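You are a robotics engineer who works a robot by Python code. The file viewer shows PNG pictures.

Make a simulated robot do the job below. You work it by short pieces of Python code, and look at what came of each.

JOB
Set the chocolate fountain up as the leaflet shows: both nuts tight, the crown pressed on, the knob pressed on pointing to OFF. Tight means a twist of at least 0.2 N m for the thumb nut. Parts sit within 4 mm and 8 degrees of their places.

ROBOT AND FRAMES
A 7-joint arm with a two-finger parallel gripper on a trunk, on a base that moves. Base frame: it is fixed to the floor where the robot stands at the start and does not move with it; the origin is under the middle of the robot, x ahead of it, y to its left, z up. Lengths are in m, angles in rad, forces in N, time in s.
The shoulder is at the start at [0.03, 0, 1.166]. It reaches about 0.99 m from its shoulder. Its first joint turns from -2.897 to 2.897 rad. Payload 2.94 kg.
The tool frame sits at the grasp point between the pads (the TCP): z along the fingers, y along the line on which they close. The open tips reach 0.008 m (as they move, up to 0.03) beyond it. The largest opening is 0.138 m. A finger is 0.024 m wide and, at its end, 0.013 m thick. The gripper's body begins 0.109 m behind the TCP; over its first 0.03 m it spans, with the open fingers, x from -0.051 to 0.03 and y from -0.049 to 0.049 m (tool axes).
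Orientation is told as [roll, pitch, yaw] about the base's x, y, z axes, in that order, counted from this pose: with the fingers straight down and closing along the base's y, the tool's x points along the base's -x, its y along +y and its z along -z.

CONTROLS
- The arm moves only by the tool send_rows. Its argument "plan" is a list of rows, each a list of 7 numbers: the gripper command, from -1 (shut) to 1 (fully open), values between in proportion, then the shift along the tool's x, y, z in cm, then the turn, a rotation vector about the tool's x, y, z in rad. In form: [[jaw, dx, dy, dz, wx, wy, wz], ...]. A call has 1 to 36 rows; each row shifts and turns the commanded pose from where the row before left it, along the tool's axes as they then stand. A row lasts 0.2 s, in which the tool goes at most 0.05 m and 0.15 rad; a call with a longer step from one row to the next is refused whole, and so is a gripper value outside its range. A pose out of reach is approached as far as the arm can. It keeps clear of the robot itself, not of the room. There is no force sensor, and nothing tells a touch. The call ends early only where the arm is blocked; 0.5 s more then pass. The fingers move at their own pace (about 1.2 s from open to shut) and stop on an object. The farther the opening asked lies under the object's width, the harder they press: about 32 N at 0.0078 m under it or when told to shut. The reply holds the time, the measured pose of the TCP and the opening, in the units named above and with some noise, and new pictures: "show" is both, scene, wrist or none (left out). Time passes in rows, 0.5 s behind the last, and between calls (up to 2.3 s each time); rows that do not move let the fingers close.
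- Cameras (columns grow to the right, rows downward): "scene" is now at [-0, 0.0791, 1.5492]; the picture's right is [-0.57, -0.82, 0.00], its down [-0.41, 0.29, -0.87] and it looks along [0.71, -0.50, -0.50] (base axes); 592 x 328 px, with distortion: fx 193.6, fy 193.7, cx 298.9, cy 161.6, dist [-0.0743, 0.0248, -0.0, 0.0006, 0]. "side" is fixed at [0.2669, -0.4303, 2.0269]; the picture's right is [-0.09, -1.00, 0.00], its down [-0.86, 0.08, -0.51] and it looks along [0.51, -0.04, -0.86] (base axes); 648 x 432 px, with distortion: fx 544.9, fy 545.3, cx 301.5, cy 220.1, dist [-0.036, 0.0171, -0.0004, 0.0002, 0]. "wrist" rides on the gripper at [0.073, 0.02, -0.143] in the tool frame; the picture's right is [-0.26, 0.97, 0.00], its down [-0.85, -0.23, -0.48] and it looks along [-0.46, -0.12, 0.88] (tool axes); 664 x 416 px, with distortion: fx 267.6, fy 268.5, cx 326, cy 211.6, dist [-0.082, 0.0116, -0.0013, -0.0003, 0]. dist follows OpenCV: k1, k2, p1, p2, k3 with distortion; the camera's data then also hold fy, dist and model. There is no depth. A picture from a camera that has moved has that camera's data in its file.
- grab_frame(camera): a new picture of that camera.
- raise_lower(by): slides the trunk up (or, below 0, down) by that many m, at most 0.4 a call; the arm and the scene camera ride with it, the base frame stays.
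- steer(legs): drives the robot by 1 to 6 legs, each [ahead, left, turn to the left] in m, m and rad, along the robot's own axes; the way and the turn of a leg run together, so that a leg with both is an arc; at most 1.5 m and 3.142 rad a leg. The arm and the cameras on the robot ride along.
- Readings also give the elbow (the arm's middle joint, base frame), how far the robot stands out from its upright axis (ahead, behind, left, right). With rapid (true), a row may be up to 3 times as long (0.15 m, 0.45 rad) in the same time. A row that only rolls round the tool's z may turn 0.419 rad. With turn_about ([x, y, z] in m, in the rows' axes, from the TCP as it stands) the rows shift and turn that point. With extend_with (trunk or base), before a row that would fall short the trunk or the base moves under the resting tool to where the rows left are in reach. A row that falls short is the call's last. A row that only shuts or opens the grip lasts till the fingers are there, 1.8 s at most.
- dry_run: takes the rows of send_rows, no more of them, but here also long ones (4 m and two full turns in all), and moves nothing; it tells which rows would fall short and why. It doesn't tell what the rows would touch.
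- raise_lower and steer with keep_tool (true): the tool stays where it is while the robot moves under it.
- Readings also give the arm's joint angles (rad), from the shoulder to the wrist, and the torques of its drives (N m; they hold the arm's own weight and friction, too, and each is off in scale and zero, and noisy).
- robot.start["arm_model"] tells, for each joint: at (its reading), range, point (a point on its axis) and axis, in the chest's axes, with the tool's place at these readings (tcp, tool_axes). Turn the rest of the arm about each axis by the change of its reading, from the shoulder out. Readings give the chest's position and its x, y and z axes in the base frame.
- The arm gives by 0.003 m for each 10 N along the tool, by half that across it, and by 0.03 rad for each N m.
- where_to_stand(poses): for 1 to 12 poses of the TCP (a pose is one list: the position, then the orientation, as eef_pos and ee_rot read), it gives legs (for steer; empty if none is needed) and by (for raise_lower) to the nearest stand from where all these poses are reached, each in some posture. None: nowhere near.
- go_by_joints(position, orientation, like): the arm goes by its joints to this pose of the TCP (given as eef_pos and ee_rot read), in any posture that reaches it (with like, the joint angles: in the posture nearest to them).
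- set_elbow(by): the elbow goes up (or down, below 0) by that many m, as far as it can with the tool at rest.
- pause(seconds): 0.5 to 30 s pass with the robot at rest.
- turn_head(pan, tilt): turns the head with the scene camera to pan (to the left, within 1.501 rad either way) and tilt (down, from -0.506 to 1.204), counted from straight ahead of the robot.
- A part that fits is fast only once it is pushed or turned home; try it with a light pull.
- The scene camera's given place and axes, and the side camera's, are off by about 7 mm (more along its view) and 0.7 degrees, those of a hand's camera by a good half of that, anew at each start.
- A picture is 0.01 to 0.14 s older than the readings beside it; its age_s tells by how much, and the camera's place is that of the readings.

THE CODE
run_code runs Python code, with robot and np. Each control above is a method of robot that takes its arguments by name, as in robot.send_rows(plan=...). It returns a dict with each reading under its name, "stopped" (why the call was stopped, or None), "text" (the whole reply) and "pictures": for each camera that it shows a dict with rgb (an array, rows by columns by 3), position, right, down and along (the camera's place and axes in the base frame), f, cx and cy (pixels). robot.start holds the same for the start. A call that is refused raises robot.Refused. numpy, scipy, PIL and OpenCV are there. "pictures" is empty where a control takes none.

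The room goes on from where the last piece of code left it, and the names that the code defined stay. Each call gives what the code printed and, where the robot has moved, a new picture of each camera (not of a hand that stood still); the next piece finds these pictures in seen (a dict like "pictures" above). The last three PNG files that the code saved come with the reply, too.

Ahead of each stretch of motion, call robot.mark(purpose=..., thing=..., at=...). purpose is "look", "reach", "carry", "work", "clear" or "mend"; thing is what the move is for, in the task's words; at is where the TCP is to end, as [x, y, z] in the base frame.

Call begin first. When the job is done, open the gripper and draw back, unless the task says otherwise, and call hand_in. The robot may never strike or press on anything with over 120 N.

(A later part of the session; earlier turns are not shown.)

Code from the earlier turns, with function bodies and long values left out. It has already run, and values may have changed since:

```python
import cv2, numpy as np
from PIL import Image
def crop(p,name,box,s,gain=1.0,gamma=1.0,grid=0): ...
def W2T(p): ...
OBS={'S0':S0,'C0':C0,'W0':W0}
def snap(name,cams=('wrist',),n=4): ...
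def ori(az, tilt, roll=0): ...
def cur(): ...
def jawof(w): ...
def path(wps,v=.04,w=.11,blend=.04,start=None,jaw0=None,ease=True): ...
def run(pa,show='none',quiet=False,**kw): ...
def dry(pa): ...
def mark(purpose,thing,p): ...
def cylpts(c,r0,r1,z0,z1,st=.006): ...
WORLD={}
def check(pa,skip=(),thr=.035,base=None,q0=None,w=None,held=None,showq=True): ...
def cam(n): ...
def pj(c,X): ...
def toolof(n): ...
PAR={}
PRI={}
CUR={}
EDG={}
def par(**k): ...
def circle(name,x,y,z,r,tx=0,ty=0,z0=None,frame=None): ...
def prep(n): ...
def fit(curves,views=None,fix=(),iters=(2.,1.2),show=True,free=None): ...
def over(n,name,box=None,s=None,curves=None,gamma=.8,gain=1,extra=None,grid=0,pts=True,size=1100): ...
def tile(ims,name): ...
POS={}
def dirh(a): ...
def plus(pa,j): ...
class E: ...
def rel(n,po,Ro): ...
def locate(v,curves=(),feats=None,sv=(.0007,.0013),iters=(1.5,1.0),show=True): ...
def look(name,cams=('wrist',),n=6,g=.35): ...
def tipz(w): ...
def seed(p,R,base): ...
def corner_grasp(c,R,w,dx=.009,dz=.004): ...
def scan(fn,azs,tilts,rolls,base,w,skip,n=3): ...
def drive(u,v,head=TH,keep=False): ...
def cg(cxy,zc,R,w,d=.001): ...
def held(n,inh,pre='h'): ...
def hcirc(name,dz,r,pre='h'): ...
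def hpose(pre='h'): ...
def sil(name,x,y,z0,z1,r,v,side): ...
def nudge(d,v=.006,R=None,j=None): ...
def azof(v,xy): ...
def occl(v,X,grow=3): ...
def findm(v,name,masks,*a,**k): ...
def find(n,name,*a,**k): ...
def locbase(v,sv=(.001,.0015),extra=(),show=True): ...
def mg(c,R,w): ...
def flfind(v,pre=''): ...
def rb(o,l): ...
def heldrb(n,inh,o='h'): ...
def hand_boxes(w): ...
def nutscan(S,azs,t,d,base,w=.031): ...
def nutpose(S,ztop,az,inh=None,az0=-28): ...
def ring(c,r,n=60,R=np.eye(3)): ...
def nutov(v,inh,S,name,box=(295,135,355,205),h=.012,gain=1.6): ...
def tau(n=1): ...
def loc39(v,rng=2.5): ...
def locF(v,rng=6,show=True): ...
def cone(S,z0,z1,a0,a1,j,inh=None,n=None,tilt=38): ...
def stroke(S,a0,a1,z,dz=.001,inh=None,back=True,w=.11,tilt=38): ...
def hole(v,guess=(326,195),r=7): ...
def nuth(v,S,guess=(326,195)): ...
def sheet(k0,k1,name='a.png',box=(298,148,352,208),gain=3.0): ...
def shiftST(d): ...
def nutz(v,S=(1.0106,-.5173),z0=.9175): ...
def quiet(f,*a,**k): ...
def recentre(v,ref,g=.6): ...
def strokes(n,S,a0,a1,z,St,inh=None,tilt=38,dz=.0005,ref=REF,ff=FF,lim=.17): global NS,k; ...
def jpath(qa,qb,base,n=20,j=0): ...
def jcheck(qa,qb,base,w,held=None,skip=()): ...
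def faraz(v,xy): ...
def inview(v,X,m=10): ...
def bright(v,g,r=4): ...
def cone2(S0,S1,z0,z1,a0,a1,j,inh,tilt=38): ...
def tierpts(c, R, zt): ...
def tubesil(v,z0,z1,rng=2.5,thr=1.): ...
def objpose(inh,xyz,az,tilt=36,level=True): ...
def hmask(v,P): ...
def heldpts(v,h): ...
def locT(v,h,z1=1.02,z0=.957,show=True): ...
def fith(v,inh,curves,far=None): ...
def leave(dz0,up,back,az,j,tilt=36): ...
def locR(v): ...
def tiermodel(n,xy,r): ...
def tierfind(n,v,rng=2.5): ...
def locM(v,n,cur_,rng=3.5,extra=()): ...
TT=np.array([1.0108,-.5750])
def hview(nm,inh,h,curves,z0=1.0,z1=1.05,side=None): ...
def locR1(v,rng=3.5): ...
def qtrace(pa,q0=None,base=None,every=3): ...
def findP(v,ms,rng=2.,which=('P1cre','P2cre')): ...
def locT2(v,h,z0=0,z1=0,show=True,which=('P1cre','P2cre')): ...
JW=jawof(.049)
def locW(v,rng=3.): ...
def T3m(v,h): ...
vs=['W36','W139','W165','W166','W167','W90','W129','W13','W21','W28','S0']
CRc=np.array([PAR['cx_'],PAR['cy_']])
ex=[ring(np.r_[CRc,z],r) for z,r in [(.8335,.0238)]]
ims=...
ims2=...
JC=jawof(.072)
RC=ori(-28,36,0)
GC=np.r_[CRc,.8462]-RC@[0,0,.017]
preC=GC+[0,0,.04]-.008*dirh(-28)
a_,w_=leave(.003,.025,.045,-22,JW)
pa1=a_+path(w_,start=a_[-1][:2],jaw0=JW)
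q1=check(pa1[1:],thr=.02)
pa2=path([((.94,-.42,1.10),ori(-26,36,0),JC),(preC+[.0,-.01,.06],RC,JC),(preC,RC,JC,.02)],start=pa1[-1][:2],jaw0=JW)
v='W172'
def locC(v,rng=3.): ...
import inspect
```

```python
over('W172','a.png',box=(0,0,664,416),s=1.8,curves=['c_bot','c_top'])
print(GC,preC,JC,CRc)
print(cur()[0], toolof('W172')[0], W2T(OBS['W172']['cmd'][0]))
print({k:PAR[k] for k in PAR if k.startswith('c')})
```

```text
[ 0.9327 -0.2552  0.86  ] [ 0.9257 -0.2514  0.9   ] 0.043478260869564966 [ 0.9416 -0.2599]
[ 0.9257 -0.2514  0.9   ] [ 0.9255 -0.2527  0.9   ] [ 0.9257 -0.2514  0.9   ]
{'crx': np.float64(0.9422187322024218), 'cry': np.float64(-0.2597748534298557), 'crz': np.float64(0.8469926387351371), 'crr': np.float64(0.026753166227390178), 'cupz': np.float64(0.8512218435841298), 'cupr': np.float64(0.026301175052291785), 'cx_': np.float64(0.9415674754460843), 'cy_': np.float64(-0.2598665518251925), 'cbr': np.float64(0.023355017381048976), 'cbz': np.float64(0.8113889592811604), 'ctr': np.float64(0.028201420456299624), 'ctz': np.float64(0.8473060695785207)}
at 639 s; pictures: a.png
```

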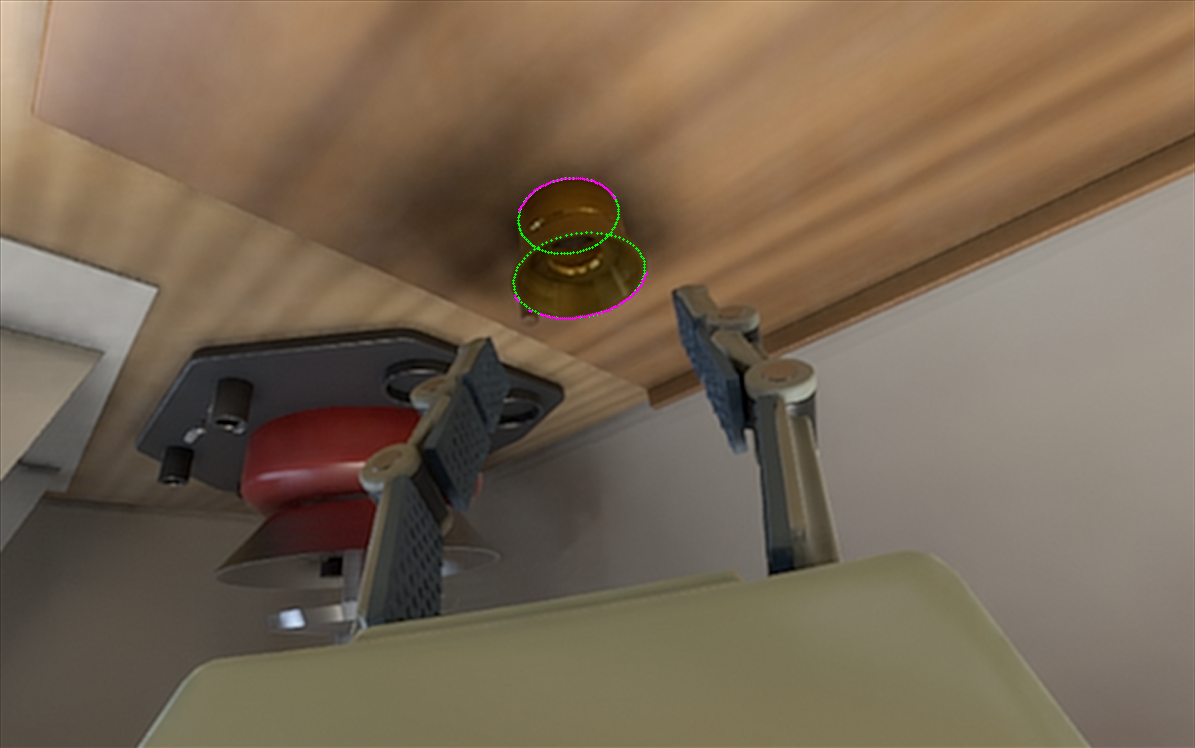

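```python
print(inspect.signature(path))
shiftST([0,-.001,0])
pa=path([(GC+[0,0,.012]-.002*dirh(-28),RC,JC),(GC,RC,JC,.012)])
check(pa,skip=('crown',))
mark('reach','crown',GC)
run(plus(pa,-1)); look('173'); print(tau())
over('W173','a.png',box=(180,60,480,330),s=4,curves=['c_bot','c_top'])
```

```text
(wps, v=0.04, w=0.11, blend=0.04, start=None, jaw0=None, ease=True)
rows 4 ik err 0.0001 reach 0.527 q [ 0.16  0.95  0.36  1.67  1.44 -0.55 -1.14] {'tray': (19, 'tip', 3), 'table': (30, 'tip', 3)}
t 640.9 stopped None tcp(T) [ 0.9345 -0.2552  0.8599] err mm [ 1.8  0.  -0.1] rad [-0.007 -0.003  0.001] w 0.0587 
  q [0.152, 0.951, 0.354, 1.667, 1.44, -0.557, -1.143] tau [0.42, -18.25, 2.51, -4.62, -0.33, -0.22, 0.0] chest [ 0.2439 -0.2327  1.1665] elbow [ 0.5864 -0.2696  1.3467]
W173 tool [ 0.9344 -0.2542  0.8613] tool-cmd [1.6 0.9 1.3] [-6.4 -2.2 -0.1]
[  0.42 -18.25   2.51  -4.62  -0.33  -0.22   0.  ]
at 641 s; pictures: scene, wrist, side, a.png
```

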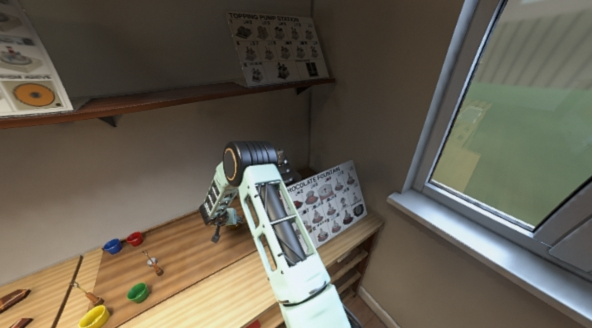

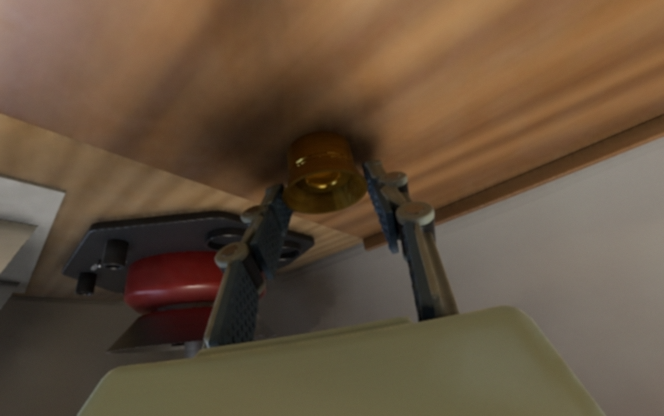

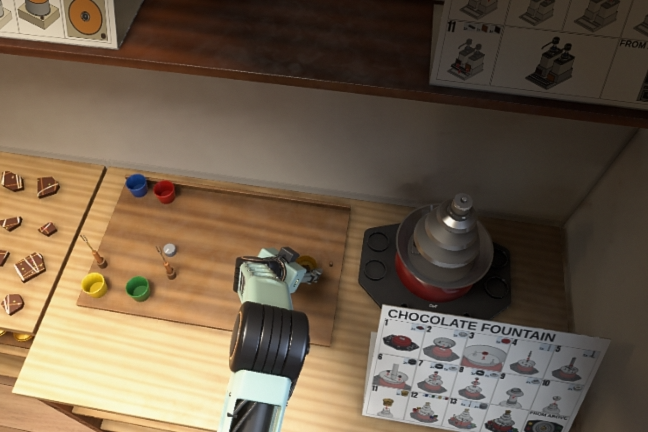

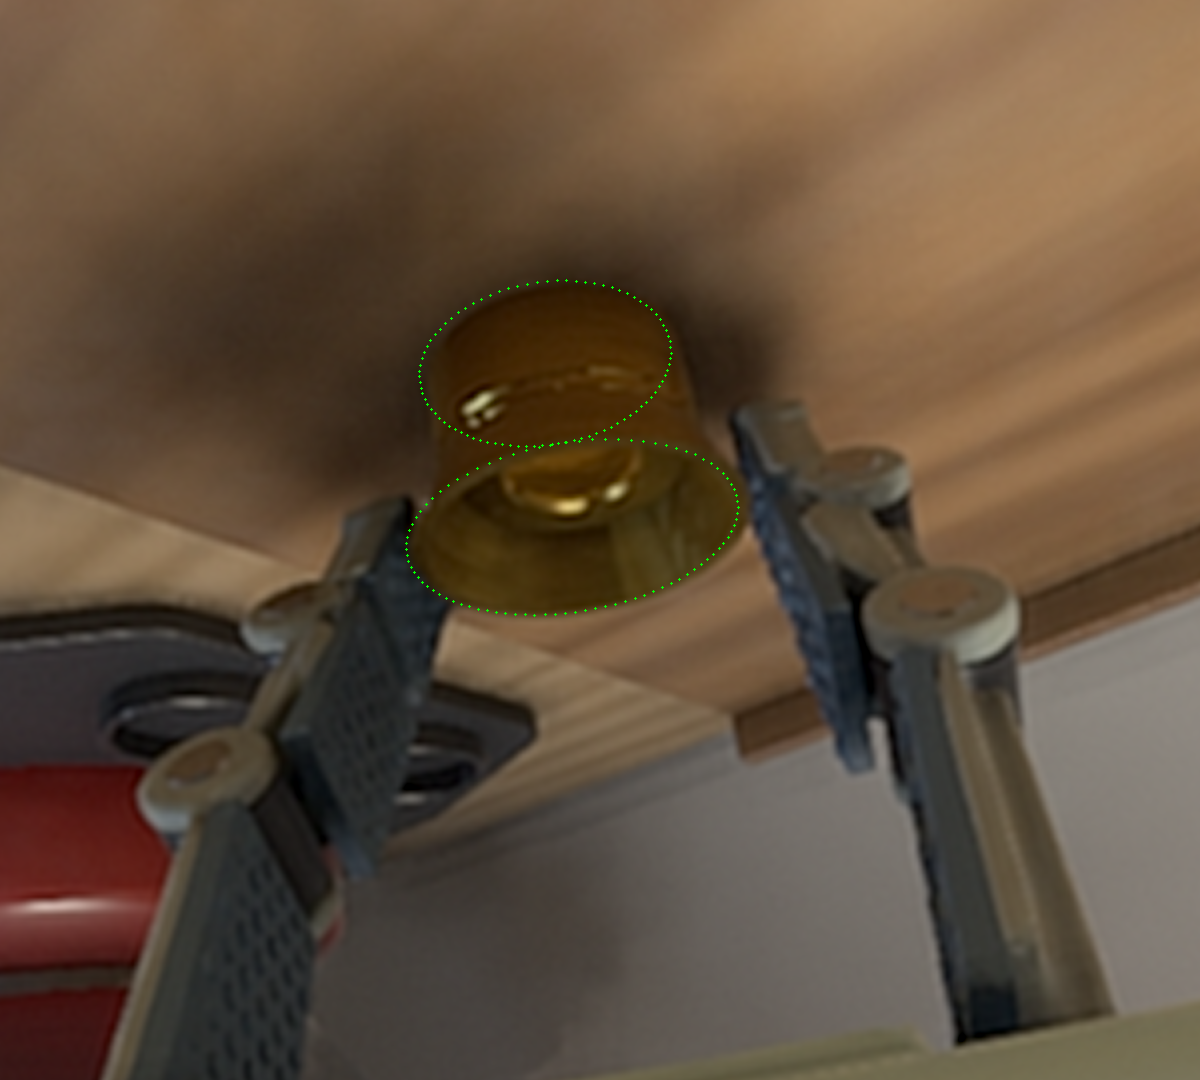

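```python
v='W173'
for k_ in ['seatLB','seatLF']: find(v,k_,3,pol=1,thr=.12,mode='ridge',wt=.6)
try: locate(v,['seatLB','seatLF'],sv=(.001,.0015))
except Exception as e: print(e)
inhC=rel(v,np.r_[CRc,PAR['cbz']],np.eye(3))
hcirc('hc_bot',0,PAR['cbr']); hcirc('hc_top',PAR['ctz']-PAR['cbz'],PAR['ctr'])
held(v,inhC); PRI['htx']=(0,.005);PRI['hty']=(0,.005); PRI['hz']=(PAR['hz'],.001)
a=faraz(v,CRc); find(v,'hc_bot',4,arc=(a+.3,a+.7),thr=2,step=1.); find(v,'hc_top',4,arc=(a-.2,a+.2),thr=4,step=1.)
fit(['hc_bot','hc_top'],views=[v],free=['hx','hy','hz','htx','hty'])
inhC=rel(v,np.array([PAR['hx'],PAR['hy'],PAR['hz']]),np.eye(3)); print(inhC[0], inhC[1].T@np.zeros(3), toolof(v)[1].T@(np.array([PAR['hx'],PAR['hy'],PAR['hz']+.036])-toolof(v)[0]))
over(v,'a.png',box=(250,100,400,240),s=7,curves=['hc_bot','hc_top'],gamma=.6)
```

```text
W173 dv [-0.4 -0.   0.3 -0.2 -0.1 -0.2] seatLB:22,0.20 seatLF:26,0.16
hx 942.4(0.3)  hy -258.9(0.2)  hz 812.1(0.2)  htx -1.2(4.4)  hty 3.8(4.5)
    W173/hc_bot:65,0.13 W173/hc_top:72,0.17
[0.0215 0.0001 0.0456] [0. 0. 0.] [ 0.0002 -0.      0.0166]
at 641 s; pictures: a.png
```

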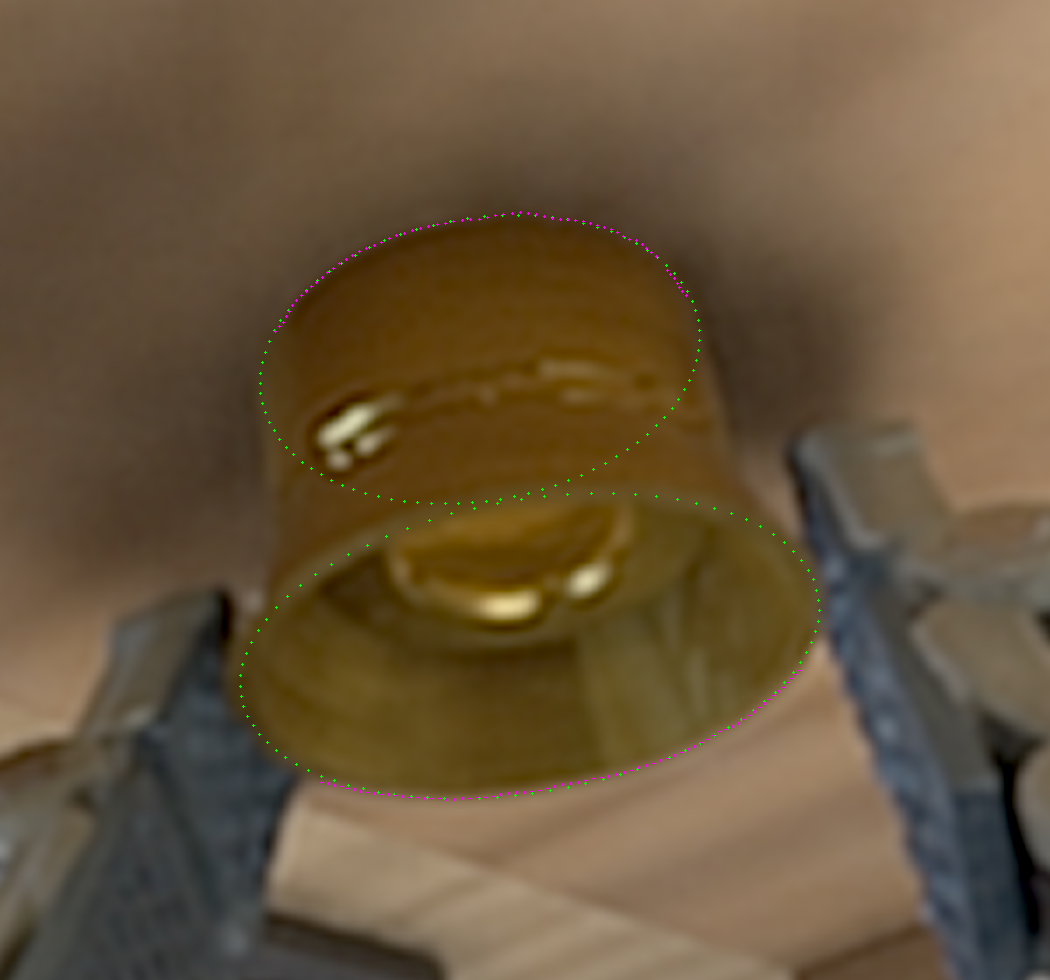

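```python
WORLD.pop('crown',None)
cptsC=np.vstack([cylpts((0,0),.0234,.0234,0,.022),cylpts((0,0),.0234,.030,.022,.036)])
hC=cptsC@inhC[1].T+inhC[0]
print(TT)
pH,RH=objpose(inhC,np.r_[TT[:2],1.120],-22)
p0,R0=cur()
wps=[(p0+[0,0,.03],R0,-1,.03),(p0+[0.005,-.04,.14],R0,-1),(pH+[-.012,.11,-.005],RH,-1),(pH+[0,.035,.010],RH,-1),(pH,RH,-1,.02)]
pa=path(wps,v=.045)
check(pa,held=hC,w=.059); qtrace(pa); print(dry(pa)); print(pH)
```

```text
[ 1.0108 -0.575 ]
rows 15 ik err 0.0001 reach 0.679 q [ 0.76  0.95  0.86  0.81  2.33 -0.97 -2.9 ] {'tray': (8, 'held', 0), 'auger': (15, 'held', 12), 'W': (18, 'held', 14), 'table': (19, 'held', 0), 'tube': (22, 'held', 14)}
   max step [0.09 0.07 0.06 0.14 0.12 0.07 0.18] end [ 0.76  0.95  0.86  0.81  2.33 -0.97 -2.9 ]
every row is in reach
[ 1.0019 -0.5713  1.1695]
at 641 s; pictures: scene, wrist, side
```

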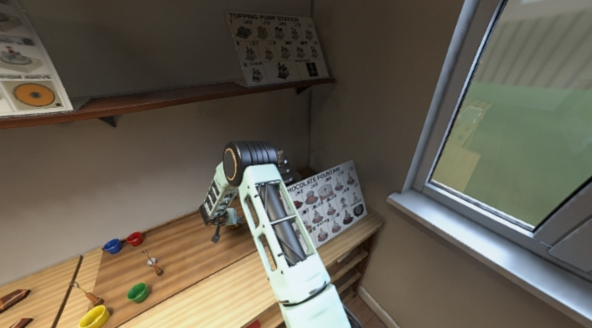

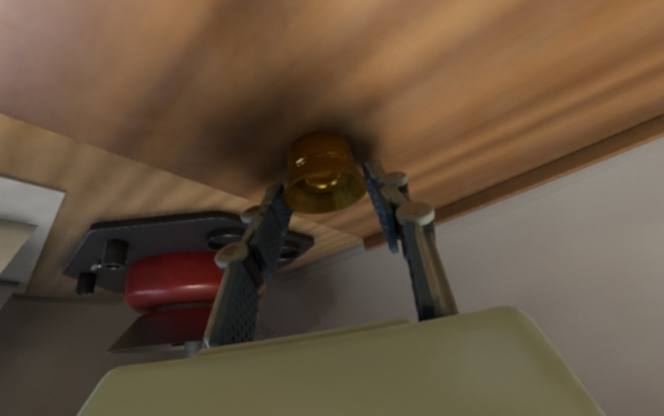

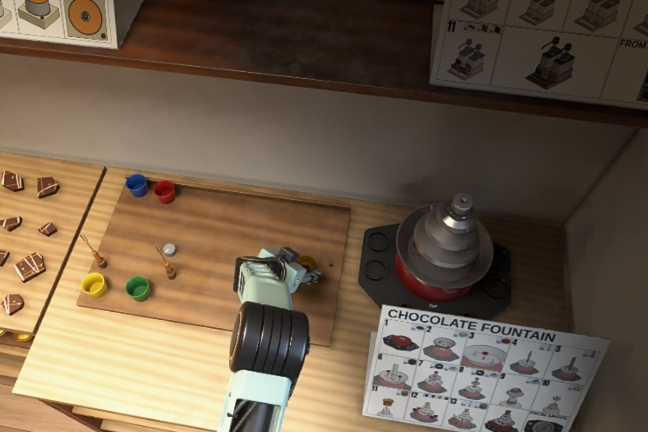

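```python
mark('carry','crown',pH+[0,0,-.035])
run(pa); look('174'); print(tau())
v='W174'
locT2(v,T3m(v,hC))
p,R=toolof(v); print('tool-cmd',(p-cur()[0])*1e3,'crown bottom',p+R@inhC[0])
held(v,inhC)
over(v,'a.png',box=(200,20,450,260),s=4.5,curves=['hc_bot','hc_top','P1cre','P2cre','Brim'],extra=[ring(np.r_[TT[:2],1.1031],.012)])
```

```text
t 644.3 stopped None tcp(T) [ 1.0025 -0.5726  1.17  ] err mm [ 0.6 -1.3  0.5] rad [-0.088 -0.634 -0.469] w 0.0587 
  q [0.771, 0.965, 0.902, 0.808, 2.286, -0.977, -2.887] tau [-0.12, -22.22, 4.91, -7.55, -0.29, 1.06, -0.12] chest [ 0.2442 -0.2327  1.1665] elbow [ 0.5105 -0.4296  1.354 ]
W174 tool [ 1.0021 -0.5719  1.1689] tool-cmd [ 0.2 -0.7 -0.6] [ 2.5 -2.1 -0.5]
[ -0.12 -22.22   4.91  -7.55  -0.29   1.06  -0.12]
W174 dv [-0.4 -0.6 -0.6  0.7 -0.1 -0.8] Brim:34,0.15 seatRF:38,0.48 P1cre:29,0.11 P2cre:59,0.18
tool-cmd [-0.4149 -1.0091 -1.1491] crown bottom [ 1.0106 -0.5762  1.1188]
at 644 s; pictures: scene, wrist, side, a.png
```

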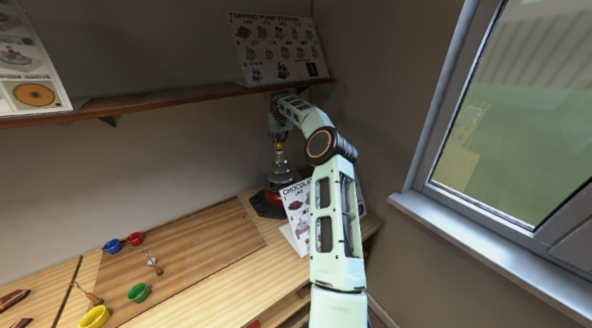

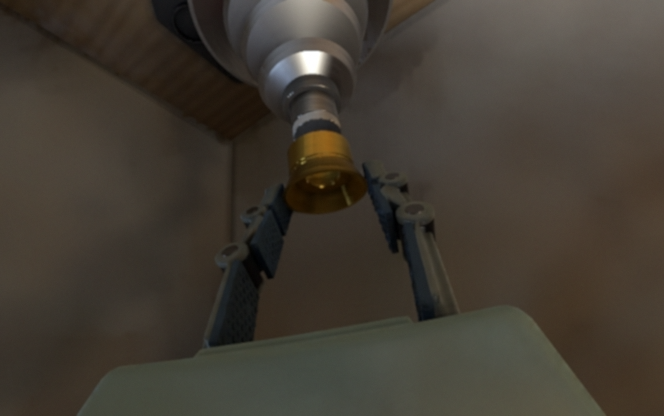

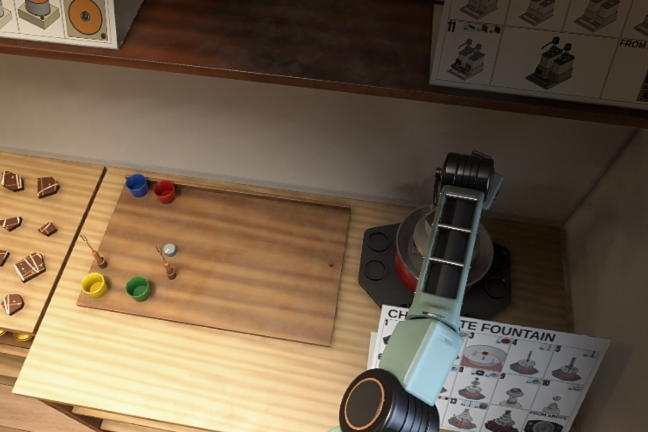

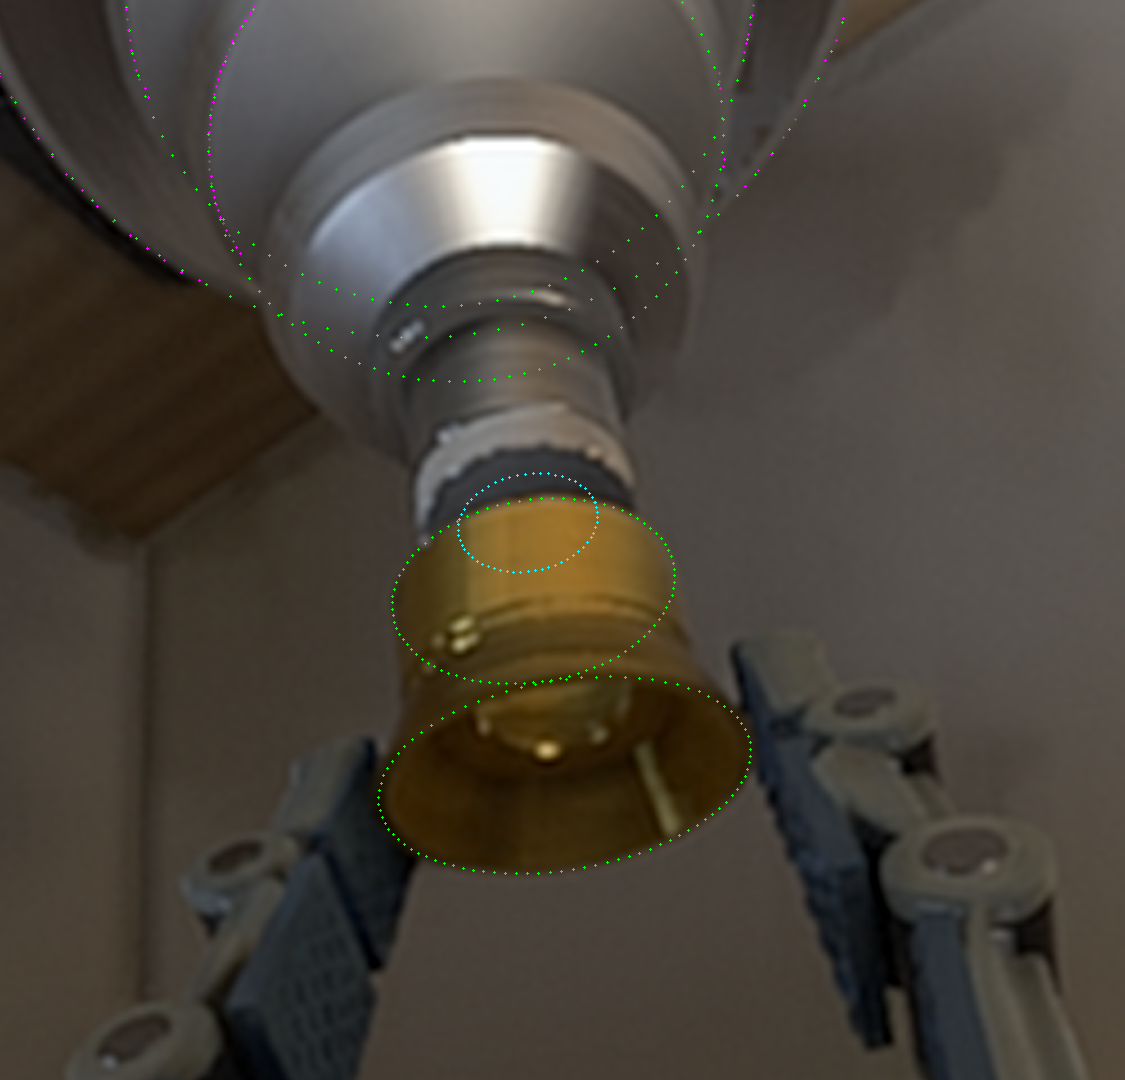

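```python
Wp=WORLD['W']; print(Wp.min(0),Wp.max(0)); Tp=WORLD['tube']; print(Tp.min(0),Tp.max(0))
over(v,'a.png',box=(270,80,370,170),s=11,curves=['hc_bot'],extra=[ring(np.r_[1.0111,-.575,1.1031],.019),ring(np.r_[1.0111,-.575,1.095],.019)],gamma=.7)
print([k for k in CUR if k[0] in 'Ww'])
```

```text
[ 0.9924 -0.5936  1.095 ] [ 1.0295 -0.5564  1.103 ]
[ 0.988  -0.5984  0.898 ] [ 1.0336 -0.5528  1.098 ]
['wtop', 'w_top', 'w_fb', 'w_bot', 'w_hole']
at 644 s; pictures: a.png
```

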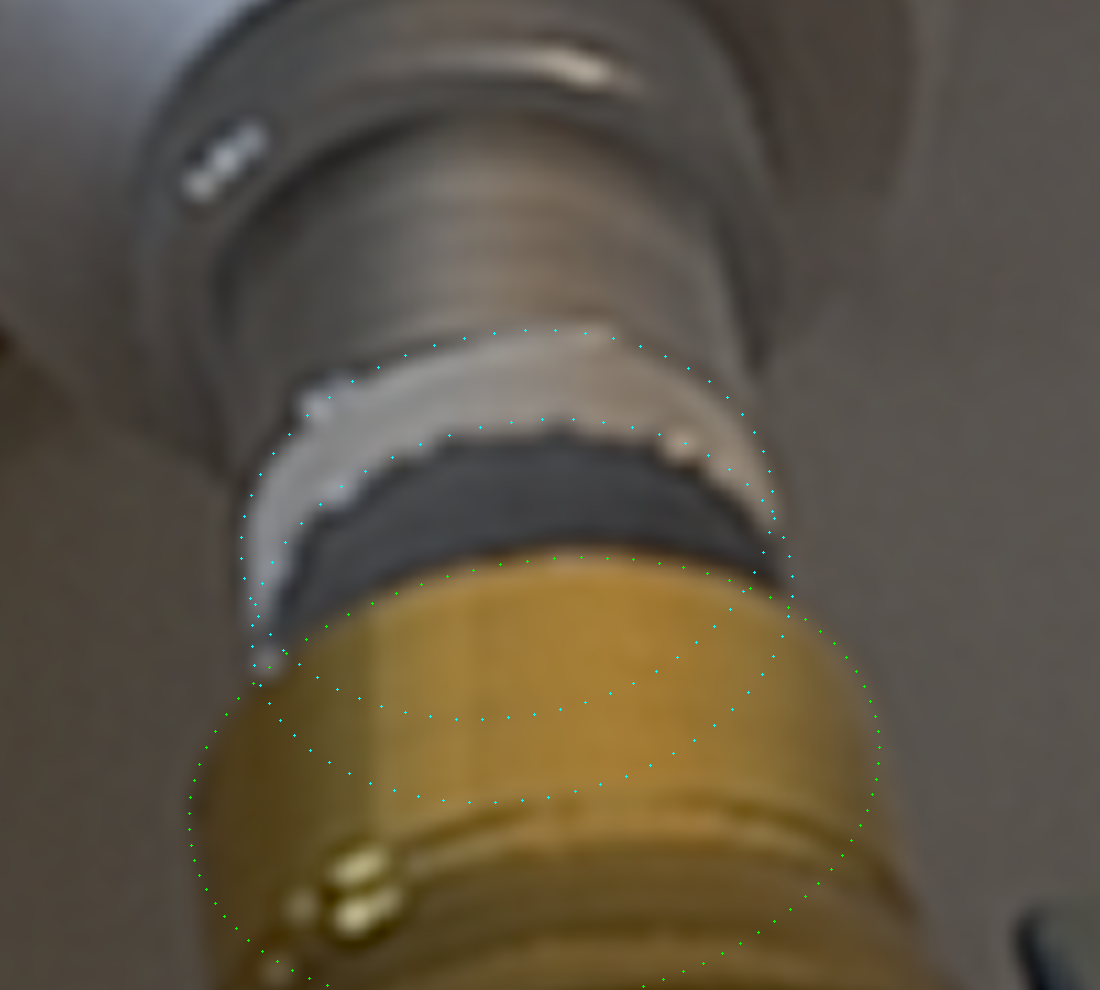

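```python
p0,R0=cur(); t0=tau()
d=np.array([.0005,.0011,0])
pa=path([(p0+d+[0,0,-.010],R0,-1,.008),(p0+d+[0,0,-.026],R0,-1,.004)])
run(pa); look('175',g=0); print(tau(),tau()-t0)
v='W175'
locT2(v,T3m(v,hC))
p,R=toolof(v); print('tool-cmd',(p-cur()[0])*1e3,'crown bottom',p+R@inhC[0])
held(v,inhC)
over(v,'a.png',box=(250,70,400,230),s=6.5,curves=['hc_bot','hc_top'],extra=[ring(np.r_[1.0111,-.575,1.0733],.0234)])
```

```text
t 646.1 stopped None tcp(T) [ 1.0031 -0.5705  1.1437] err mm [ 0.6 -0.   0.3] rad [-0.127 -0.626 -0.37 ] w 0.0587 
  q [0.789, 0.974, 0.89, 0.876, 2.265, -0.916, -2.847] tau [0.81, -22.21, 5.12, -7.23, -0.33, 1.23, -0.04] chest [ 0.2442 -0.2326  1.1665] elbow [ 0.5087 -0.4363  1.3518]
W175 tool [ 1.0031 -0.5695  1.1433] tool-cmd [ 0.6  1.  -0.1] [-1.6 -1.3 -1.6]
[  0.81 -22.21   5.12  -7.23  -0.33   1.23  -0.04] [ 0.93  0.01  0.21  0.32 -0.04  0.17  0.08]
W175 dv [-0.7 -1.7 -0.   1.6  0.2 -1.2] Brim:36,0.21 seatRF:37,0.39 P1cre:32,0.14 P2cre:73,0.15
tool-cmd [-0.1753 -0.7323 -0.2555] crown bottom [ 1.0113 -0.5749  1.0937]
at 646 s; pictures: scene, wrist, side, a.png
```

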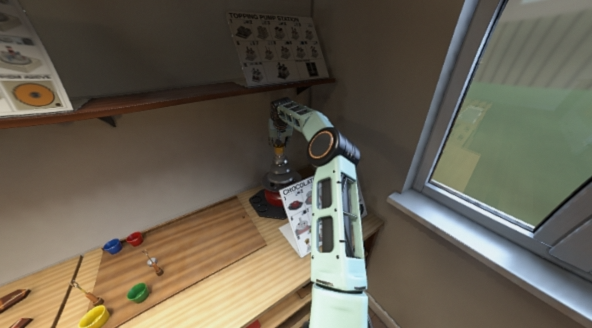

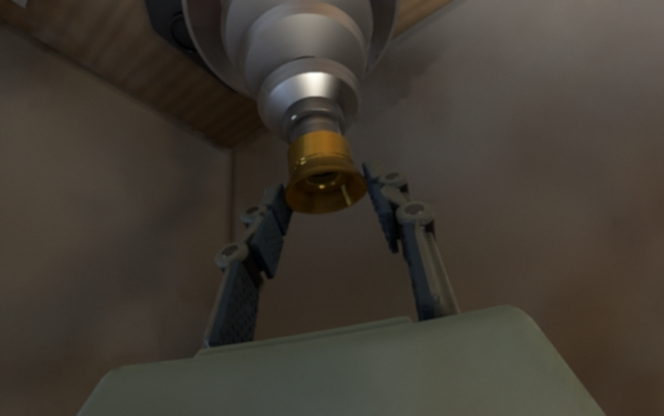

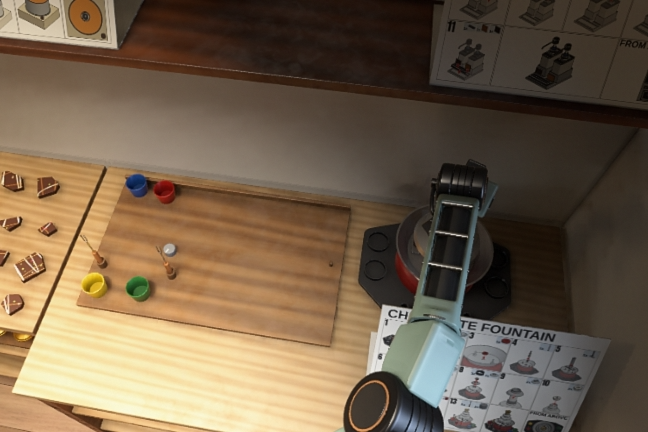

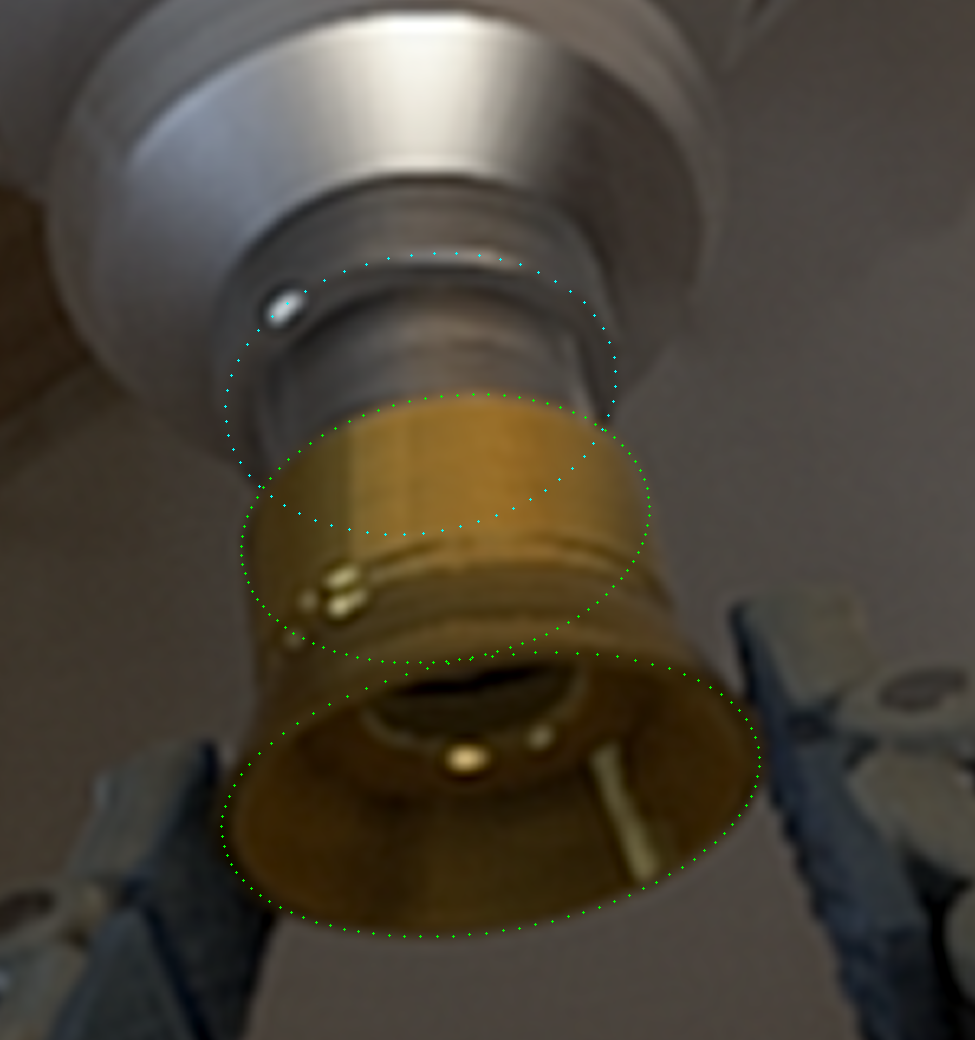

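```python
mark('work','crown',cur()[0]+[0,0,-.016])
def crstat(n):
    global inhC2
    v='W'+n
    locT2(v,T3m(v,hC),show=False)
    p,R=toolof(v)
    held(v,inhC); PRI['htx']=(PAR['htx'],.02);PRI['hty']=(PAR['hty'],.02)
    a=faraz(v,TT); find(v,'hc_bot',4,arc=(a+.33,a+.67),thr=2,step=1.); find(v,'hc_top',4,arc=(a-.2,a+.2),thr=2,step=1.)
    fit(['hc_bot','hc_top'],views=[v],free=['hx','hy','hz','htx','hty'])
    print('tool-cmd',((p-cur()[0])*1e3).round(1),'rigid bottom',p+R@inhC[0],'dtau',(tau()-t0).round(2))
    over(v,'a.png',box=(250,70,400,230),s=6.5,curves=['hc_bot','hc_top'],extra=[ring(np.r_[1.0111,-.575,1.0733],.0234)])
run(nudge([0,0,-.012],v=.003)); look('176',g=0); crstat('176')
```

```text
t 647.4 stopped None tcp(T) [ 1.0023 -0.5697  1.1345] err mm [-0.2  0.8  3.1] rad [-0.127 -0.633 -0.369] w 0.0587 
  q [0.787, 0.965, 0.853, 0.906, 2.29, -0.878, -2.841] tau [0.91, -19.35, 3.62, -5.96, -0.33, 0.31, -0.03] chest [ 0.2436 -0.2323  1.1666] elbow [ 0.5129 -0.4323  1.3518]
W176 tool [ 1.0022 -0.5697  1.1357] tool-cmd [-0.3  0.8  4.3] [-1.3 -6.  -1. ]
hx 1010.7(0.5)  hy -574.8(0.3)  hz 1085.6(0.3)  htx 0.4(8.2)  hty 4.2(9.0)
    W176/hc_bot:65,0.12 W176/hc_top:73,0.17
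tool-cmd [-0.4 -0.9  3.2] rigid bottom [ 1.0113 -0.5752  1.0853] dtau [ 1.03  2.87 -1.29  1.59 -0.04 -0.75  0.09]
at 647 s; pictures: scene, wrist, side, a.png
```

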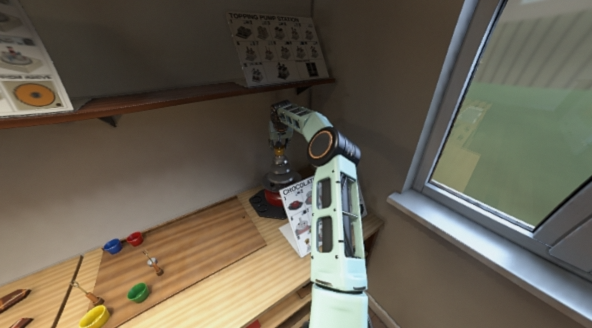

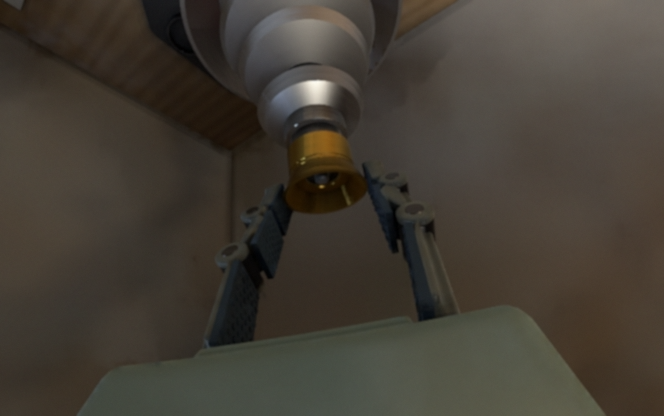

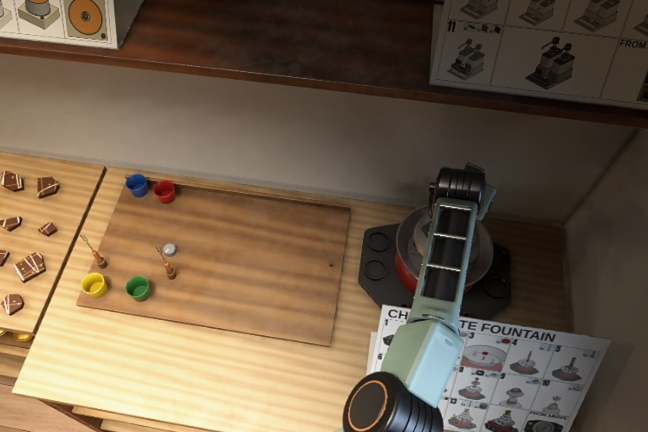

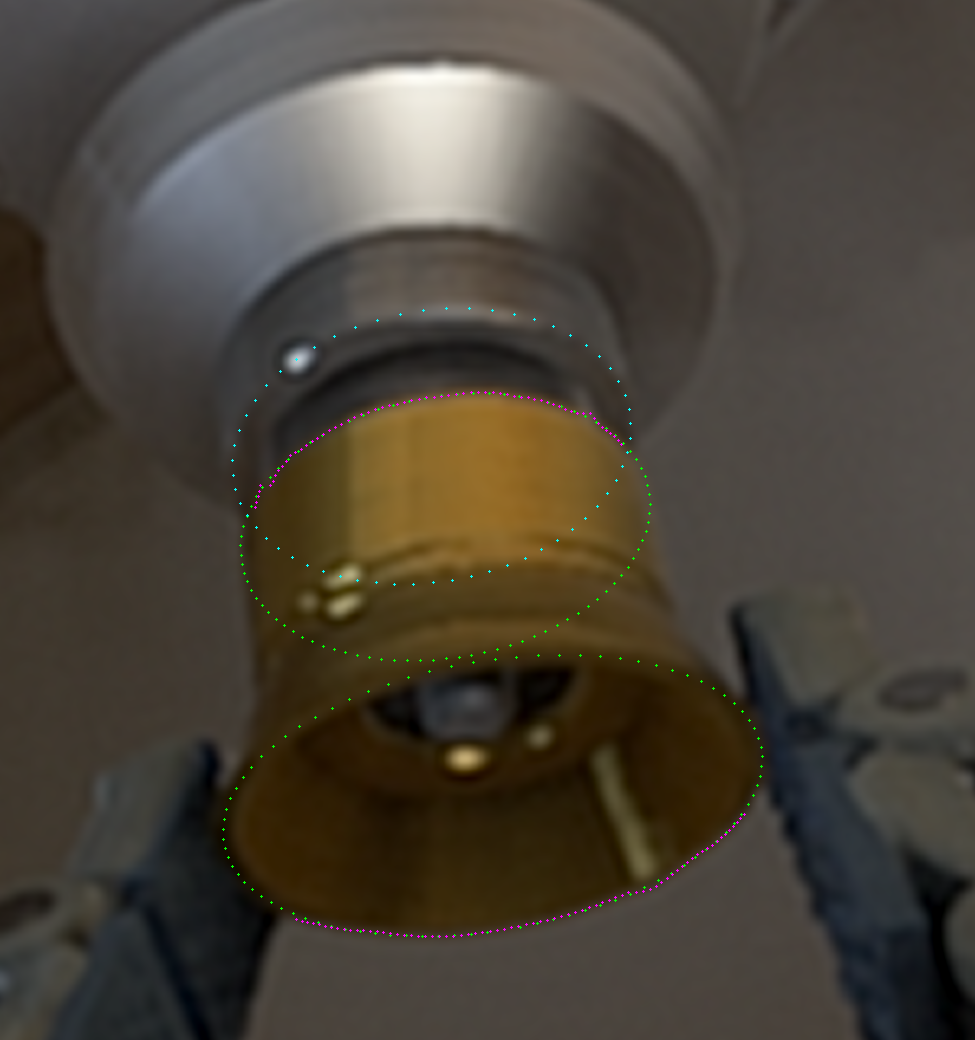

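```python
run(nudge([0,0,-.011],v=.003)); look('177',g=0); crstat('177')
```

```text
t 648.6 stopped None tcp(T) [ 1.0022 -0.5696  1.1342] err mm [-0.3  0.9 13.8] rad [-0.13  -0.649 -0.369] w 0.0587 
  q [0.794, 0.963, 0.852, 0.927, 2.279, -0.852, -2.829] tau [0.75, -9.2, 1.17, 0.02, 0.43, -1.69, -0.02] chest [ 0.2422 -0.2315  1.166 ] elbow [ 0.5054 -0.4351  1.3516]
W177 tool [ 1.0018 -0.5698  1.1353] tool-cmd [-0.7  0.7 14.9] [ -7.2 -18.7   1. ]
hx 1010.9(0.5)  hy -574.5(0.3)  hz 1085.3(0.3)  htx 4.4(7.9)  hty -0.4(8.8)
    W177/hc_bot:65,0.09 W177/hc_top:72,0.17
tool-cmd [-0.6 -0.5 14. ] rigid bottom [ 1.0117 -0.575   1.0851] dtau [ 0.87 13.02 -3.74  7.57  0.72 -2.75  0.1 ]
at 649 s; pictures: scene, wrist, side, a.png
```

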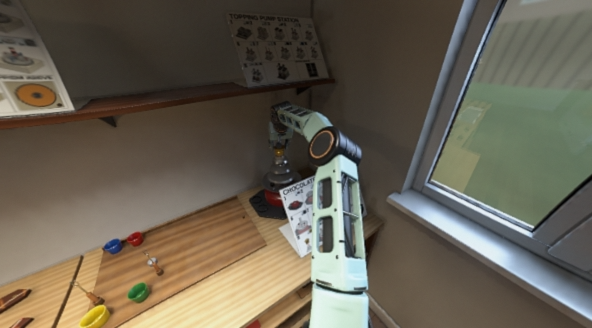

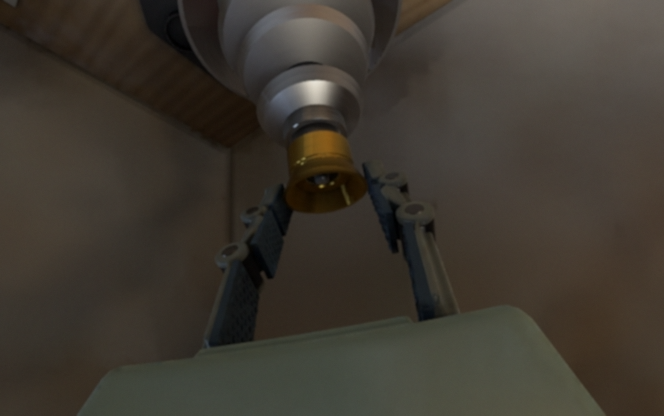

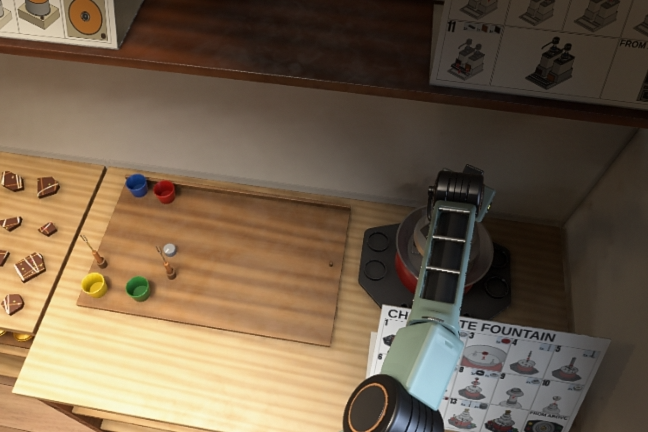

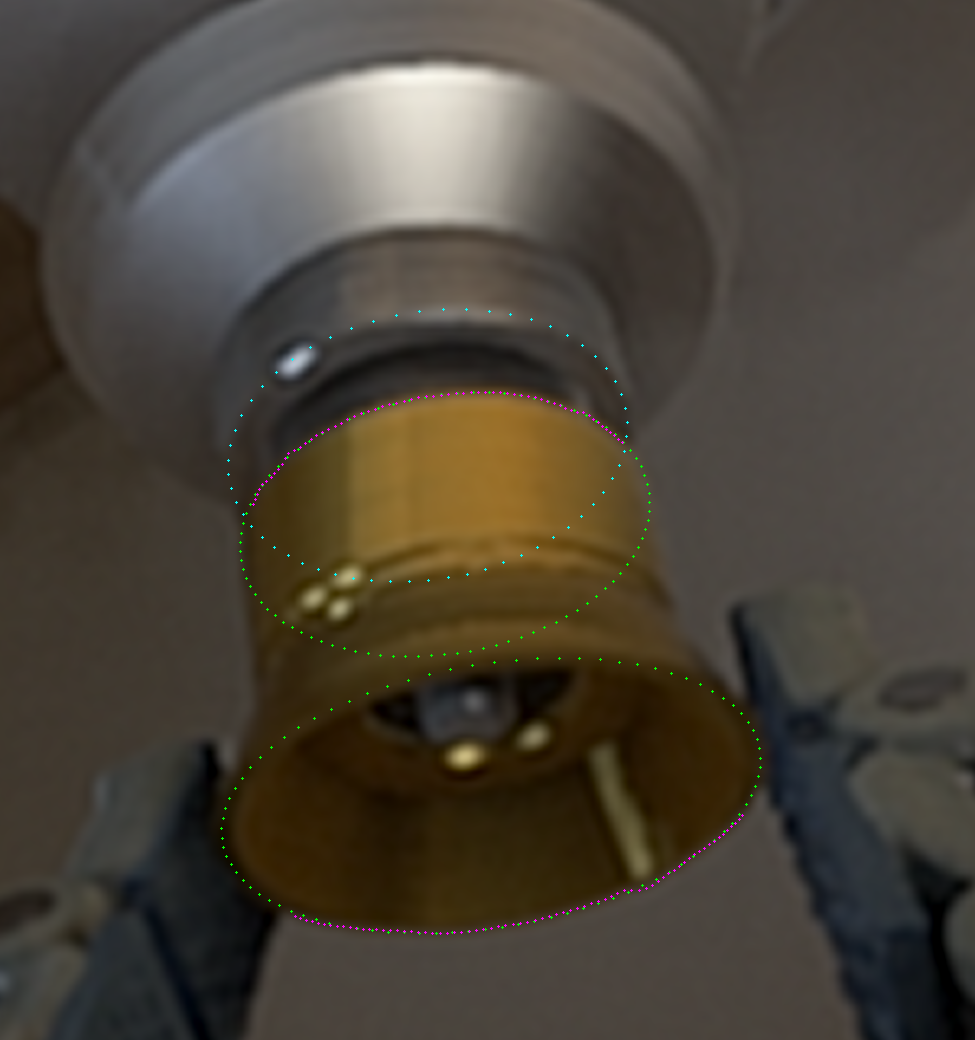

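```python
run(nudge([0,0,-.008],v=.003)); look('178',g=0); crstat('178')
```

```text
t 649.9 stopped None tcp(T) [ 1.002  -0.5714  1.1266] err mm [-0.5 -0.9 14.2] rad [-0.13  -0.649 -0.369] w 0.0579 
  q [0.799, 0.965, 0.848, 0.949, 2.271, -0.829, -2.815] tau [0.38, -8.7, 1.45, 0.2, 0.59, -1.95, -0.06] chest [ 0.2424 -0.2317  1.1659] elbow [ 0.5045 -0.438   1.3494]
W178 tool [ 1.0012 -0.57    1.1268] tool-cmd [-1.3  0.5 14.4] [ -9.5 -22.1   0.6]
hx 1008.5(0.6)  hy -570.6(0.4)  hz 1081.8(0.4)  htx -62.6(13.3)  hty -41.4(15.1)
    W178/hc_bot:63,0.35 W178/hc_top:15,0.28
tool-cmd [-0.4 -0.5 14. ] rigid bottom [ 1.0121 -0.5751  1.0772] dtau [ 0.5  13.52 -3.46  7.75  0.88 -3.01  0.06]
at 650 s; pictures: scene, wrist, side, a.png
```

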